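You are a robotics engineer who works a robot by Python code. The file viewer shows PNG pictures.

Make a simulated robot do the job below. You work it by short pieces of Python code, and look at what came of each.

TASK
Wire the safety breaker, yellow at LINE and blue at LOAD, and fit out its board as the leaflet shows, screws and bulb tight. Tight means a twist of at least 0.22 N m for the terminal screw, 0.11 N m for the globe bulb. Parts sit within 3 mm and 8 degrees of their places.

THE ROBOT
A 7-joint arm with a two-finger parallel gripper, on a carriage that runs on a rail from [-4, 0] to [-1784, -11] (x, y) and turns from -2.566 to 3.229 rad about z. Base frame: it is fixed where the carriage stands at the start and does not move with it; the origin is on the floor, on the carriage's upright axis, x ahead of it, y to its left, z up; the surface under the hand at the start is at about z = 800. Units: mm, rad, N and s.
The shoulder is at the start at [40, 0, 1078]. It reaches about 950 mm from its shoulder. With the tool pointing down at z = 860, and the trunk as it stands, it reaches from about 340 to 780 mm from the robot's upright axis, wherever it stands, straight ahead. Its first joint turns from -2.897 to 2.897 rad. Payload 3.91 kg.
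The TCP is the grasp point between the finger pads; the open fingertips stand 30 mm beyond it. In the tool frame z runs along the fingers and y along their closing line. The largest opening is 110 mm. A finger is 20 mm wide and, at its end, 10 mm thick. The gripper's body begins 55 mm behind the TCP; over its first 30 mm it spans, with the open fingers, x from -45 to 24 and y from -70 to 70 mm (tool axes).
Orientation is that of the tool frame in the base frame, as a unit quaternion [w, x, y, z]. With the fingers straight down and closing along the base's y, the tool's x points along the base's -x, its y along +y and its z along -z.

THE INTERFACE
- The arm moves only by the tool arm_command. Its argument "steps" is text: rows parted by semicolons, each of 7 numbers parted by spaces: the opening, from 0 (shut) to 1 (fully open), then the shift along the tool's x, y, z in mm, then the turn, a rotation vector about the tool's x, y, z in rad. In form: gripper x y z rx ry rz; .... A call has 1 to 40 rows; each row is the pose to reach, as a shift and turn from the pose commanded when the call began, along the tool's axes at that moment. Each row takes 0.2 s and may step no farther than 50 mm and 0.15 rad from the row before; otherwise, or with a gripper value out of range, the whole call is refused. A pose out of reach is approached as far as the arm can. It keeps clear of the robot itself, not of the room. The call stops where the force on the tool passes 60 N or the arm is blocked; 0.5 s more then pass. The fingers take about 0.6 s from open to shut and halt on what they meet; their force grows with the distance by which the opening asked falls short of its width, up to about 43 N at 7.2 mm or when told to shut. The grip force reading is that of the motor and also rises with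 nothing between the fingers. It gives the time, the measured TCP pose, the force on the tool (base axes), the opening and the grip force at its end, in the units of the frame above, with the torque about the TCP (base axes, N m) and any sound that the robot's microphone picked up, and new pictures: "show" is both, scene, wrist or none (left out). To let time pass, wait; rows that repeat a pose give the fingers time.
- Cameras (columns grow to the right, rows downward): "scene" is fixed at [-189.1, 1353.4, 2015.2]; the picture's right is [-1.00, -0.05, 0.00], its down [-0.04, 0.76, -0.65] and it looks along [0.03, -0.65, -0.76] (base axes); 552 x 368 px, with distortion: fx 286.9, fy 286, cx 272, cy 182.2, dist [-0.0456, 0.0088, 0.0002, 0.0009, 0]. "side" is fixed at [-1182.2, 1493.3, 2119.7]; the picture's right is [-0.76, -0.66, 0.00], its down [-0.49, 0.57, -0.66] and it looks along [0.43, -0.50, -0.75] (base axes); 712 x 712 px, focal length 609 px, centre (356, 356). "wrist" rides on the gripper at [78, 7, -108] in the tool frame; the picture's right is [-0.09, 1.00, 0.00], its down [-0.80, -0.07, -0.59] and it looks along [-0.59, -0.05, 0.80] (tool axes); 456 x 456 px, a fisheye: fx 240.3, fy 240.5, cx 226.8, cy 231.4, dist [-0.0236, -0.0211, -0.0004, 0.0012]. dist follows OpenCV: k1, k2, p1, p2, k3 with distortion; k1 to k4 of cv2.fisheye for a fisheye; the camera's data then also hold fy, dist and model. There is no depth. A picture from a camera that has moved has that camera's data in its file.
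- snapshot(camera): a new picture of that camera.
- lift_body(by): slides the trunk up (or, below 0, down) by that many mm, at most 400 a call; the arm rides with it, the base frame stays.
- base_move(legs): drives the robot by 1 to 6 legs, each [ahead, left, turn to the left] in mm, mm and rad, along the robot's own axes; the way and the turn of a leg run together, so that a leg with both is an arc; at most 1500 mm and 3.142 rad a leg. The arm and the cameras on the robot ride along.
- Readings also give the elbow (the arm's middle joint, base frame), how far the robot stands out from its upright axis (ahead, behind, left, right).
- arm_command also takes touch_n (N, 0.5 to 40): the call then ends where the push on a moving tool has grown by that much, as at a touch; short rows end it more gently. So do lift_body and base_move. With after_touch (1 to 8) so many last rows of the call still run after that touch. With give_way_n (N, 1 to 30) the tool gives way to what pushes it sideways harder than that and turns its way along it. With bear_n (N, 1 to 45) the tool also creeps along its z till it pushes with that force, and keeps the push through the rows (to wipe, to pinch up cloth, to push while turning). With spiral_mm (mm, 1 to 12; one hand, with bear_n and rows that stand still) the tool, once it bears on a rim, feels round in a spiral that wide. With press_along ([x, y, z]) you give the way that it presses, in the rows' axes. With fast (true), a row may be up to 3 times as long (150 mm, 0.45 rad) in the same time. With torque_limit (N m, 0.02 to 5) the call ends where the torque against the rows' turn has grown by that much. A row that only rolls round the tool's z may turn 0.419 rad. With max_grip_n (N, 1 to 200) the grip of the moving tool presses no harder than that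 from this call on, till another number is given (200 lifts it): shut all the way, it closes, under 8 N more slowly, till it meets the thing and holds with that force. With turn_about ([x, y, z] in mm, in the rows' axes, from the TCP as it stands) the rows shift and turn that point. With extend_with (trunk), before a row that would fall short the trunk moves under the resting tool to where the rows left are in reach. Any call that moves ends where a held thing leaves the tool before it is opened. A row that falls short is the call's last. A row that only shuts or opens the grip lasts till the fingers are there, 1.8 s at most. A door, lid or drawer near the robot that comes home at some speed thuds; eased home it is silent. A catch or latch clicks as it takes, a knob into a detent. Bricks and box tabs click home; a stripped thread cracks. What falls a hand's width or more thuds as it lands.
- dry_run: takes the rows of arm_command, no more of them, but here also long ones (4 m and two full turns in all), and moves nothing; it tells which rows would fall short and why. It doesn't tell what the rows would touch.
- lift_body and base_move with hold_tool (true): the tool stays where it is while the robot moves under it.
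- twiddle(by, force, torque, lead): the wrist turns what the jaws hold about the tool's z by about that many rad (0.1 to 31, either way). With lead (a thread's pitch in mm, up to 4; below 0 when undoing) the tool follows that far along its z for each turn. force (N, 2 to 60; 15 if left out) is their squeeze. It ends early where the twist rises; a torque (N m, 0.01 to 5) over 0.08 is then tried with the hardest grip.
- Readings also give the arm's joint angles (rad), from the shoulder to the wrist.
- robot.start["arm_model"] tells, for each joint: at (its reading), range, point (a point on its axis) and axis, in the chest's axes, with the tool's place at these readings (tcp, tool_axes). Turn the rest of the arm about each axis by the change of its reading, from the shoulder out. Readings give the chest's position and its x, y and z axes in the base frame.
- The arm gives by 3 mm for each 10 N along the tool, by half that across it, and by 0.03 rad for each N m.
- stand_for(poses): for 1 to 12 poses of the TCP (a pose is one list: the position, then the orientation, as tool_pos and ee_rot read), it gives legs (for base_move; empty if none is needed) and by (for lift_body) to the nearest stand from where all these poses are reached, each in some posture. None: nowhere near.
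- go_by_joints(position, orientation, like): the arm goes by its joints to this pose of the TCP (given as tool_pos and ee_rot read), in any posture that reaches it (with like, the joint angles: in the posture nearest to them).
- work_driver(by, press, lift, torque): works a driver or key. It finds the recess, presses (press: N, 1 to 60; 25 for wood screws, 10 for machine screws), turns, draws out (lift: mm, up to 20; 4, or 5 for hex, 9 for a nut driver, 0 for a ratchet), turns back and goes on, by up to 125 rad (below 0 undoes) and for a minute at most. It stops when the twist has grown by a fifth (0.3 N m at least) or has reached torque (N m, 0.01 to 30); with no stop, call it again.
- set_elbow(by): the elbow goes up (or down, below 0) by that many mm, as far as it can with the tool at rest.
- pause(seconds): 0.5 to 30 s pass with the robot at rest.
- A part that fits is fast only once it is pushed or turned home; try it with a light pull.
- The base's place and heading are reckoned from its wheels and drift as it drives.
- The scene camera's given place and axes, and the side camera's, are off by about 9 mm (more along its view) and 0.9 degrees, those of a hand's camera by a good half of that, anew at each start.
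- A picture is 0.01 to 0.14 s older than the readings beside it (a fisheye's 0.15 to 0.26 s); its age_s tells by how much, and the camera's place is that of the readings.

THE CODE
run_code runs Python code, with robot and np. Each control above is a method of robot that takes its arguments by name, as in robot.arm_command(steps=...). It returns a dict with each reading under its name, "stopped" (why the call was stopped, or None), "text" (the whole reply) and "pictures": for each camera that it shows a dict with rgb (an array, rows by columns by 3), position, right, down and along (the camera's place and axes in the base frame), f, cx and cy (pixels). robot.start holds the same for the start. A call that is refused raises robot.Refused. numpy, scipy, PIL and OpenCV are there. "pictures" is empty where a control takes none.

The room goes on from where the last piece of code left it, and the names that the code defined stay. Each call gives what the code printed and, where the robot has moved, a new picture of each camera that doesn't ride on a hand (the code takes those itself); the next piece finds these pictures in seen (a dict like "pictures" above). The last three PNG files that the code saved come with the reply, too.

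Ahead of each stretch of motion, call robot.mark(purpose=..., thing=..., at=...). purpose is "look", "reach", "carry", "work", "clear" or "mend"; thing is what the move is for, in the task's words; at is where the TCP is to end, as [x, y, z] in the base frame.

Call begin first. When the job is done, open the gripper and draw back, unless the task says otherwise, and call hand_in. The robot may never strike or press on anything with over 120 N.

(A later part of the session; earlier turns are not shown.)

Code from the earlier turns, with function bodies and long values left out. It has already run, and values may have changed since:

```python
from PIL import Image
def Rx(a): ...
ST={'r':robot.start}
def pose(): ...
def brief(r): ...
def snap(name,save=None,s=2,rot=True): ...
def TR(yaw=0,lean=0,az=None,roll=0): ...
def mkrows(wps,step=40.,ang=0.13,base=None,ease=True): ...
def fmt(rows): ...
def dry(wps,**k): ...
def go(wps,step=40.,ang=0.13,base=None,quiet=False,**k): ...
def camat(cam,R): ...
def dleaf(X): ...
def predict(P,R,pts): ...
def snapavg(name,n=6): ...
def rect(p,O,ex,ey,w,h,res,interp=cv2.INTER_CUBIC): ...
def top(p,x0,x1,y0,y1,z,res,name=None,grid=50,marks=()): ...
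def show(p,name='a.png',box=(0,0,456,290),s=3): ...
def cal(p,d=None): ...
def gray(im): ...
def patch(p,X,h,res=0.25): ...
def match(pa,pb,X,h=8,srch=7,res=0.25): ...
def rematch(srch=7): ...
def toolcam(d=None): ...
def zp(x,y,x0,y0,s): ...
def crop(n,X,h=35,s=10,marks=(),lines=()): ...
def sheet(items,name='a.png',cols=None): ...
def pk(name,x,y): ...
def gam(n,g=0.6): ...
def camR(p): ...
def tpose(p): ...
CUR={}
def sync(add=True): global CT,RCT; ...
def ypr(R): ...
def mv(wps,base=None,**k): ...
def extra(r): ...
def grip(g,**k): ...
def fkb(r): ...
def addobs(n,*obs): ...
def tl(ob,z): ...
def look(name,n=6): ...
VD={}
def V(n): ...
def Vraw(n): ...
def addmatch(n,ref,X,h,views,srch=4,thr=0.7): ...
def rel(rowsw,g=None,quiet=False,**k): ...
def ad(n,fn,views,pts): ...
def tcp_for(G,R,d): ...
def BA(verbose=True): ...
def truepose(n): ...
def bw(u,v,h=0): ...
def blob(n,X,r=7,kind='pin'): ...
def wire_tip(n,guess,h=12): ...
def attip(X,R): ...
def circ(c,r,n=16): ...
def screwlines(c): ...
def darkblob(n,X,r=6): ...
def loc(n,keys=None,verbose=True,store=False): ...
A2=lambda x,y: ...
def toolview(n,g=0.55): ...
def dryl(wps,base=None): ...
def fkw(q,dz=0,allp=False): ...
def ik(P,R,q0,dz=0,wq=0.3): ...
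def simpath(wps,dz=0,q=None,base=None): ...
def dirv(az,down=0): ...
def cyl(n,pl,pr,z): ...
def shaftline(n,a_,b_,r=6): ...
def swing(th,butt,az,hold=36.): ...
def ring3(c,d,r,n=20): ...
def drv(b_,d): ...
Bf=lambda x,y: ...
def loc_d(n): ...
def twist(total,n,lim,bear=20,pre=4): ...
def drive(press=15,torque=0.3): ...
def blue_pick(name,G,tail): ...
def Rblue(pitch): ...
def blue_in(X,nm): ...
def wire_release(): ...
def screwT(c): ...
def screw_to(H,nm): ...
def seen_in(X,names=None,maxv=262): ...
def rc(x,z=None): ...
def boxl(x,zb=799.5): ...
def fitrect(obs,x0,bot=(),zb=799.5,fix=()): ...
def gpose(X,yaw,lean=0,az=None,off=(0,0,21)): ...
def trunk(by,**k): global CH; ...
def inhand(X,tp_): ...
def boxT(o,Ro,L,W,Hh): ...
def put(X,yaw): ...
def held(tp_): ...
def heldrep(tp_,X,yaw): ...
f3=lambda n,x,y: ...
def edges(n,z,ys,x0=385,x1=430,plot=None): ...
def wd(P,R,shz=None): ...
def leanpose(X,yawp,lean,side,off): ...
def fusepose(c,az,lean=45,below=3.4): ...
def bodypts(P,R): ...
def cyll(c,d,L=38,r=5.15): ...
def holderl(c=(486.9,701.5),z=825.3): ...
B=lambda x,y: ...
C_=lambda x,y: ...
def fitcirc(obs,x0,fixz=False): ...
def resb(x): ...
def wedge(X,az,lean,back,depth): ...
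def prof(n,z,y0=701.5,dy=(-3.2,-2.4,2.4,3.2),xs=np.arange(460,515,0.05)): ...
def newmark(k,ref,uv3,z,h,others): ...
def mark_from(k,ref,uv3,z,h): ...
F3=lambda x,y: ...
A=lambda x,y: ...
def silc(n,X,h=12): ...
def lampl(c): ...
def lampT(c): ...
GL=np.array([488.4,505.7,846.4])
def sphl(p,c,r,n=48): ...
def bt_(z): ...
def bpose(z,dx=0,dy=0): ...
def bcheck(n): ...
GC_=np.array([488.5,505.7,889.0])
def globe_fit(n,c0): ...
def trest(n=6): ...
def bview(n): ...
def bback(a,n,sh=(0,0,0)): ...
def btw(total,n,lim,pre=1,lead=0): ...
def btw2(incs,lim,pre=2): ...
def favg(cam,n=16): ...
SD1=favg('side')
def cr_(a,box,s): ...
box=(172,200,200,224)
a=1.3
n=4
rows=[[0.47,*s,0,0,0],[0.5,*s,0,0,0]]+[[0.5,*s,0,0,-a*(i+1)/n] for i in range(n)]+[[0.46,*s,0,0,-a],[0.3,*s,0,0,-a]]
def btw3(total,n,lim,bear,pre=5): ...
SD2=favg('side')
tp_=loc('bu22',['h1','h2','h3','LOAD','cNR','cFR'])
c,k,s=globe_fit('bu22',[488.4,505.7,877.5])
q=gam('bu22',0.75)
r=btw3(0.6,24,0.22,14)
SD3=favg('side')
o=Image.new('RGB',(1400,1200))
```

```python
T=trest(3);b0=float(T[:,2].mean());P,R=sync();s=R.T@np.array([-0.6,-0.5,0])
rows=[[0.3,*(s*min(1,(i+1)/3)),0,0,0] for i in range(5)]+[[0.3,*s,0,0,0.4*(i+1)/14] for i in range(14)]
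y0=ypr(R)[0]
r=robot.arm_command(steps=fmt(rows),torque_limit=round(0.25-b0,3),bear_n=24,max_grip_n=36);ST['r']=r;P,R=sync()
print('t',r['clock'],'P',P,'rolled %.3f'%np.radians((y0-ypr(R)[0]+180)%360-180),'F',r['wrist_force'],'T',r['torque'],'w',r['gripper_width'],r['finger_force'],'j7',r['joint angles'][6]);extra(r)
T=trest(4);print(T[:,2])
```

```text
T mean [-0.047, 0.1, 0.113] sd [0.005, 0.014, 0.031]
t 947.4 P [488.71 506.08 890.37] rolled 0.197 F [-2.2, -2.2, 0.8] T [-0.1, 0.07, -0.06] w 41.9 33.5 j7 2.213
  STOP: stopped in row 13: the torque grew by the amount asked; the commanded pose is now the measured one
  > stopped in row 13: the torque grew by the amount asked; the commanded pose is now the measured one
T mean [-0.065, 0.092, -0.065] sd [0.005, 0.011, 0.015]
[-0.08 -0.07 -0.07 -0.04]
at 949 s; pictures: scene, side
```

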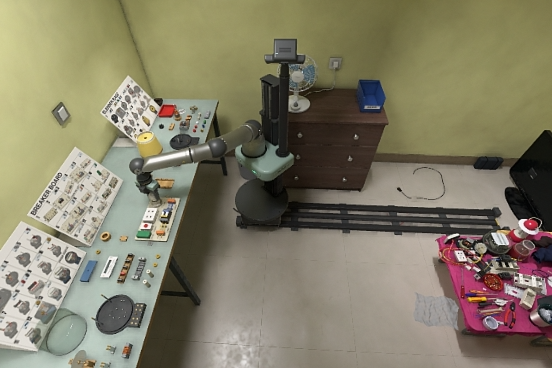

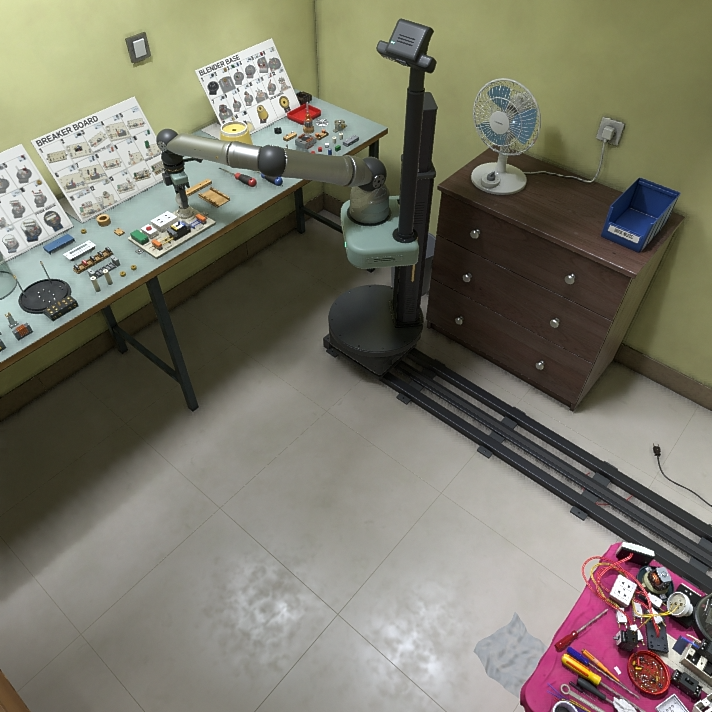

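```python
P0,R0=CUR['p'];Pe=np.array([440,525,1012.])
robot.mark(purpose='clear',thing='globe bulb',at=Pe.tolist())
wps=[(P0,R0,0.5),(P0,R0,0.62),(P0+[0,0,18],R0,0.7,18),(P0+[0,0,52],R0,0.85,34),(P0+[-20,8,92],R0,1.0,45),(Pe,R0,1.0,25)]
dryl(wps)
r=mv(wps,max_grip_n=200)
look('fin',12);tp_=loc('fin',['h1','h2','h3','LOAD','cNR','cFR','hs0','hs1','hs2','hs3','LAMP','gB','LIGHT','ear'])
show(gam('fin',0.8),'a.png',box=(0,0,456,300),s=3)
SD4=favg('side');Image.fromarray(np.clip(SD4[170:270,90:230],0,255).astype(np.uint8)).resize((1400,1000),Image.LANCZOS).save('b.png')
```

```text
8 rows: every row is in reach
t 952.1 P [ 439.65  526.47 1011.5 ] err [-0.35  1.47 -0.5 ] rot err [-0.66 -2.77  2.19] ypr [71.77  0.85 48.55] F [-0.6, -0.4, -0.3] T [0.02, -0.02, -0.02] w 109.5 gf 0.0
fin loc {'h1': [0.0, -0.3], 'h2': [-0.0, -0.1], 'h3': [0.0, -0.1], 'LOAD': [0.0, 0.3], 'cNR': [0.2, 0.1], 'cFR': [-0.3, 0.4], 'hs0': [-0.2, -0.1], 'hs1': [0.2, 0.1], 'hs2': [-0.1, -0.1], 'hs3': [0.4, -0.1], 'ear': [-1.0, -0.2]} true [ 439.    525.31 1011.63] minus reading [-0.45 -1.39  0.53] [71.76  0.8  49.98]
at 953 s; pictures: scene, side, a.png, b.png
```

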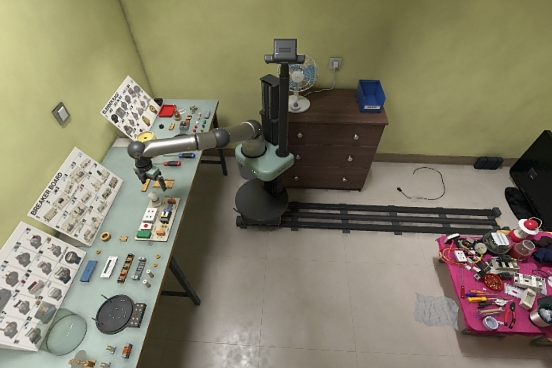

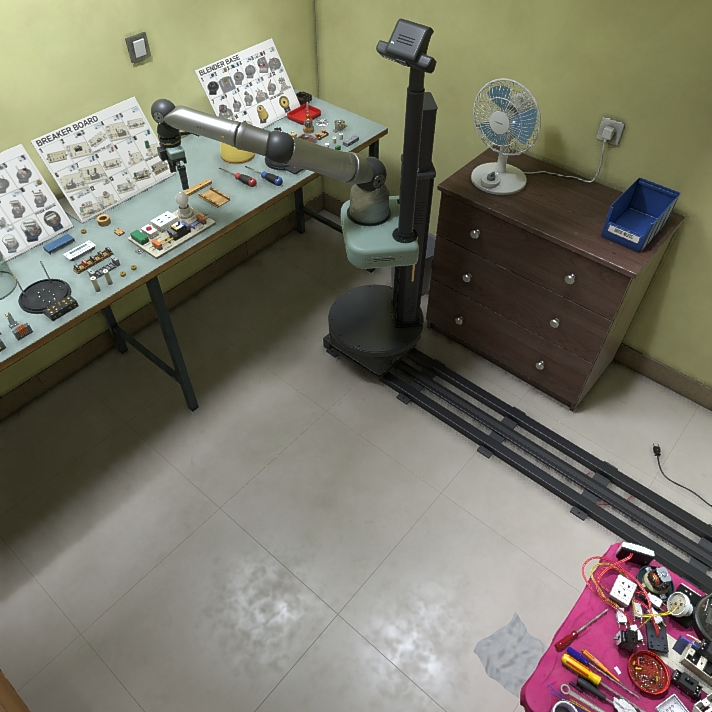

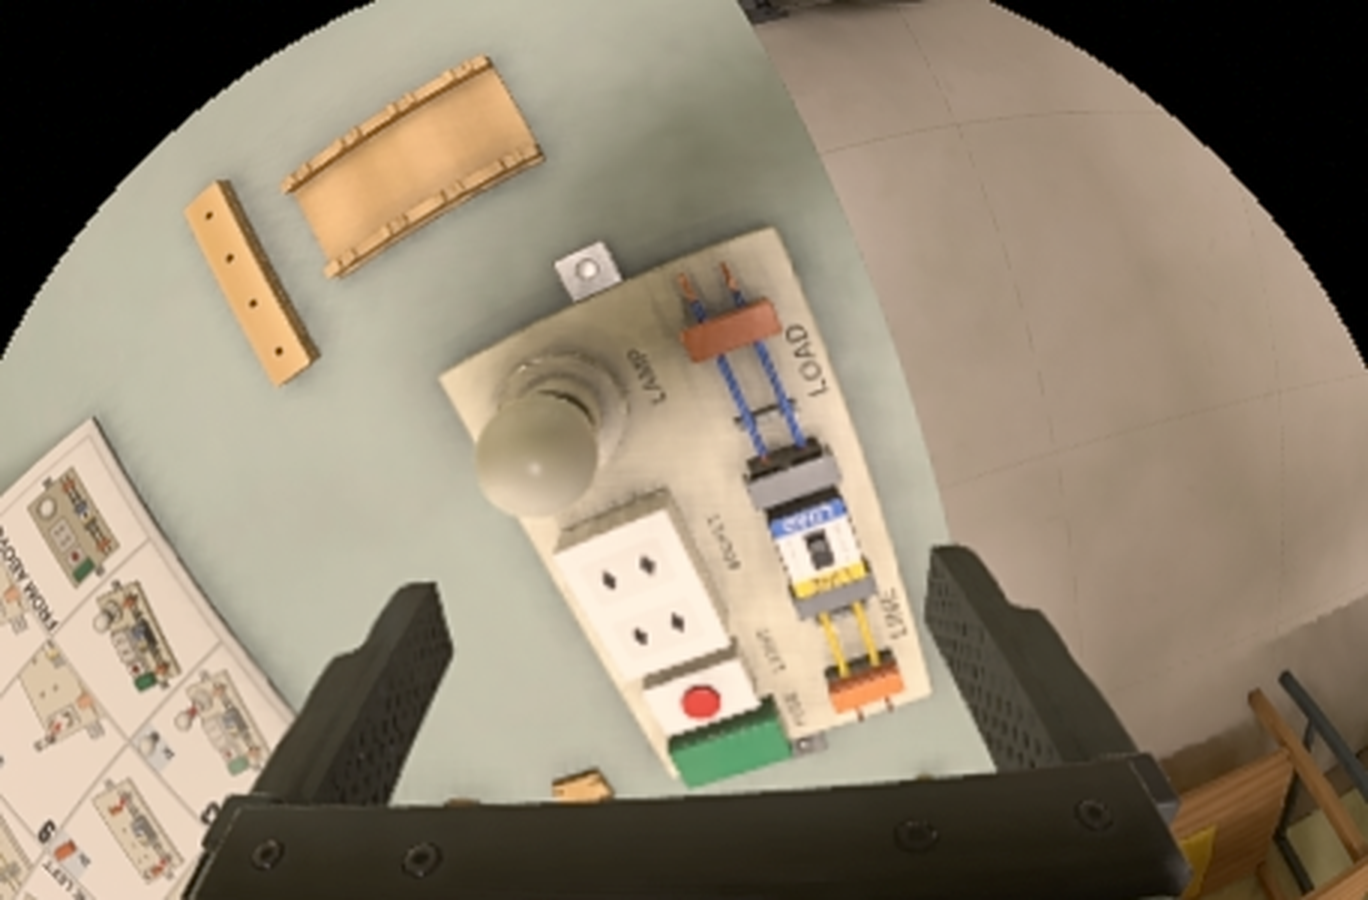

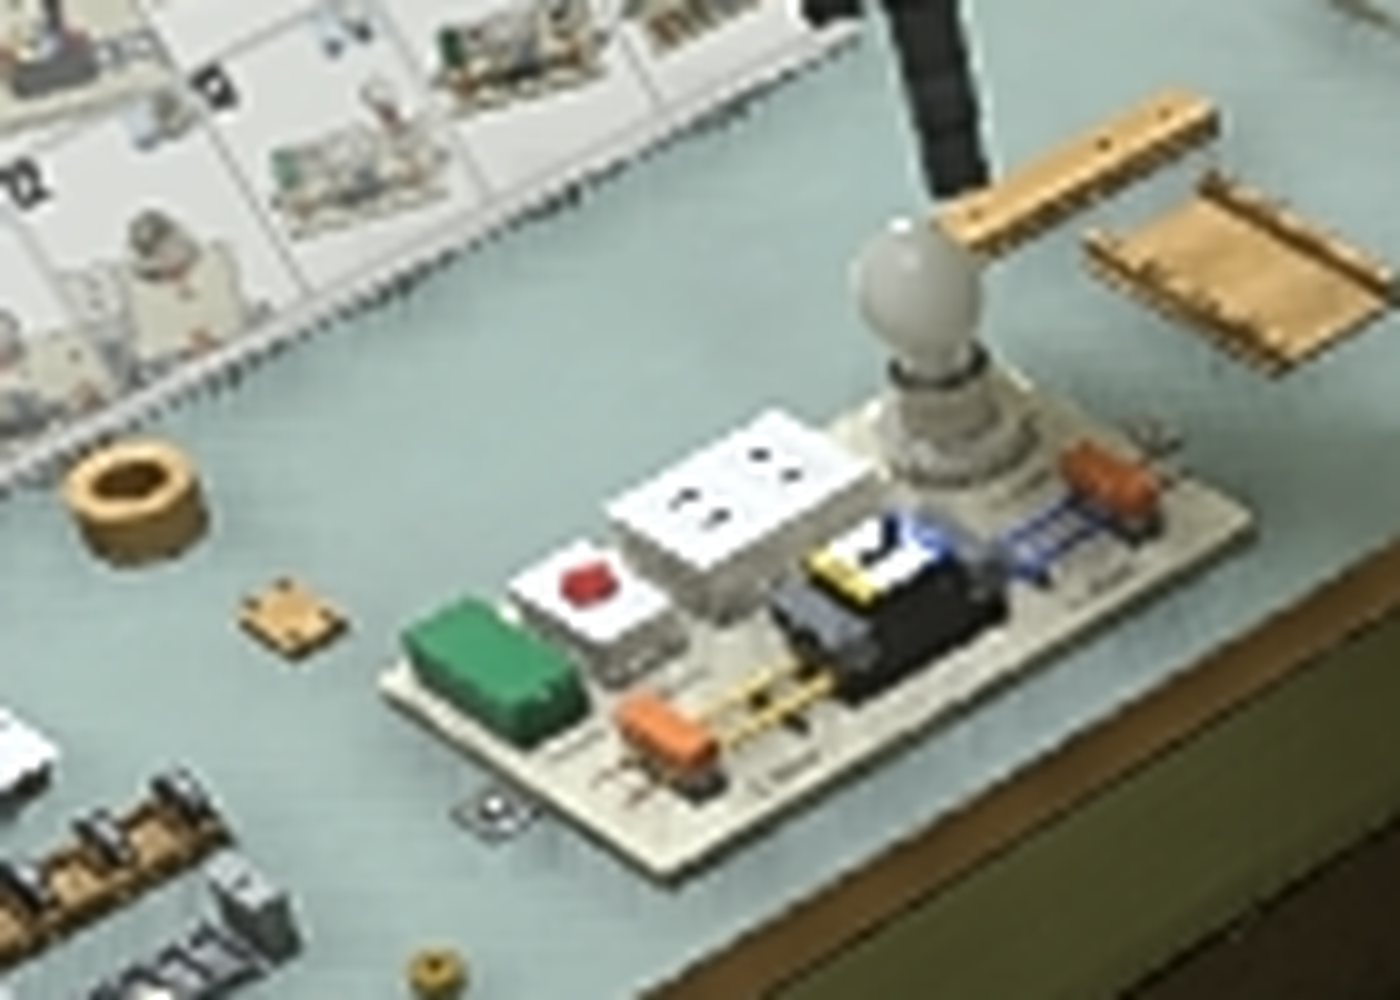

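```python
q=gam('fin',0.75);Gf=np.array([488.4,505.7,877.8])
sheet([(q,Gf-[0,0,25],dict(h=40,s=14,lines=[sphl(q,Gf,22.3),circ(GL,18,32),circ(GL-[0,0,22.2],28,32)])),],'a.png')
st=robot.start['pictures'];print(st.keys())
a0=st['side']['rgb'].astype(float) if 'side' in st else None
if a0 is not None:
    d=np.abs(a0-SD4).max(2);o=np.concatenate([a0[30:400,0:420],SD4[30:400,0:420],np.repeat(np.clip(d*3,0,255)[30:400,0:420,None],3,2)],1)
    Image.fromarray(o.astype(np.uint8)).save('b.png')
    o=np.concatenate([a0[90:330,0:360],SD4[90:330,0:360]],0);Image.fromarray(o.astype(np.uint8)).resize((1080,1440),Image.LANCZOS).save('c.png')
```

```text
dict_keys(['scene', 'wrist', 'side'])
at 953 s; pictures: a.png, b.png, c.png
```

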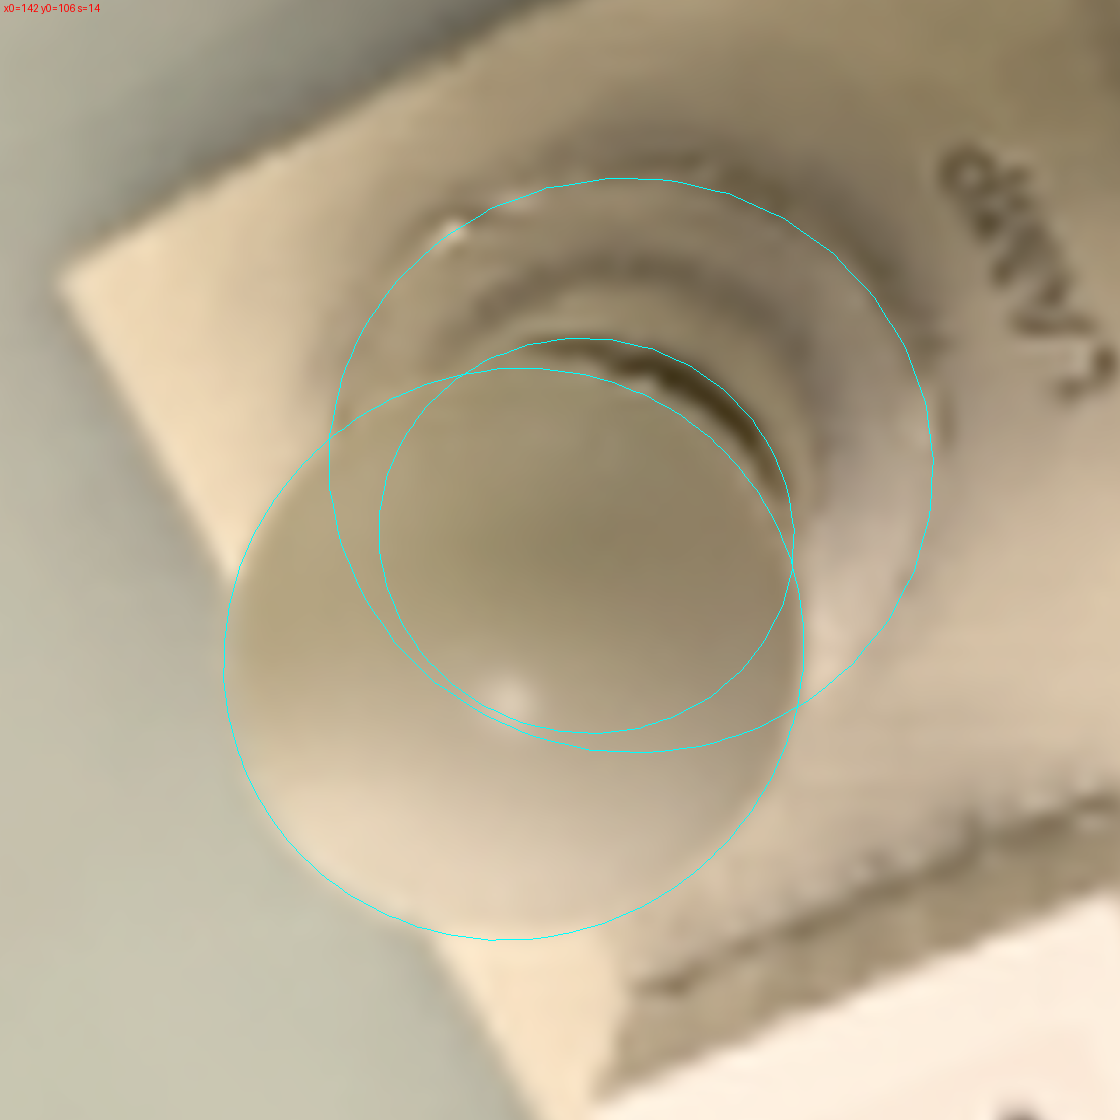

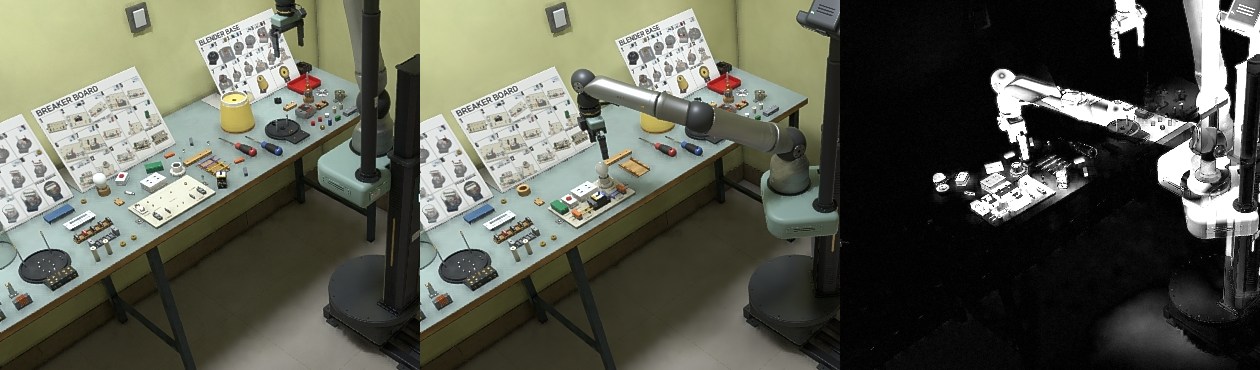

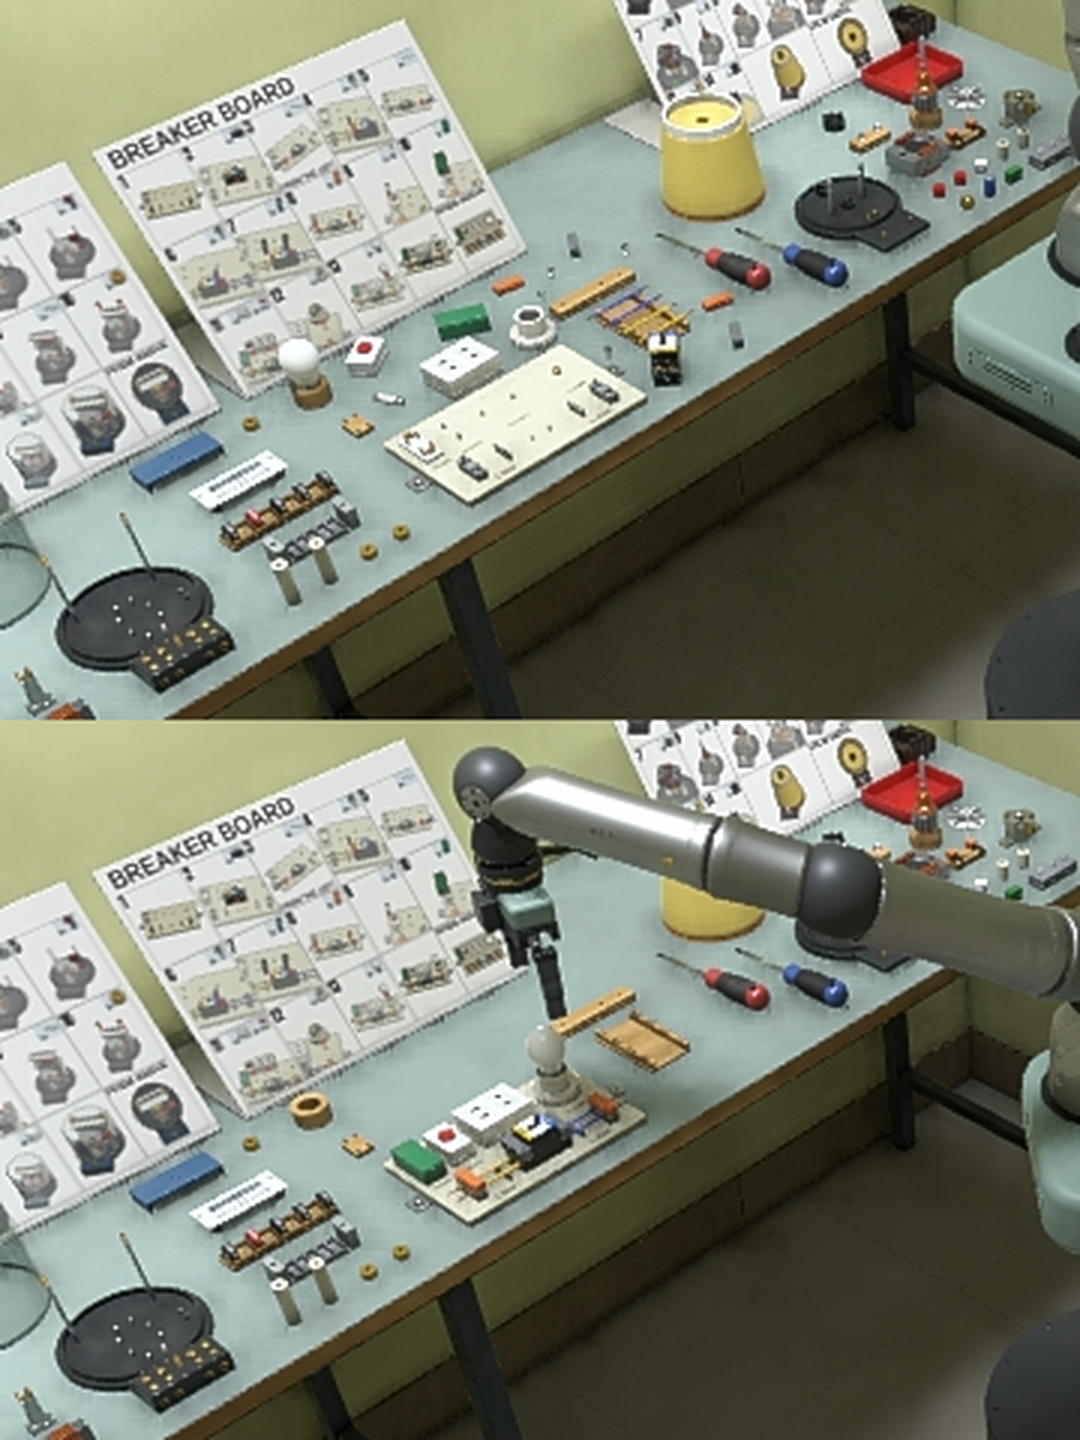

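Request:
hand_in()

```text
Handed in.
```

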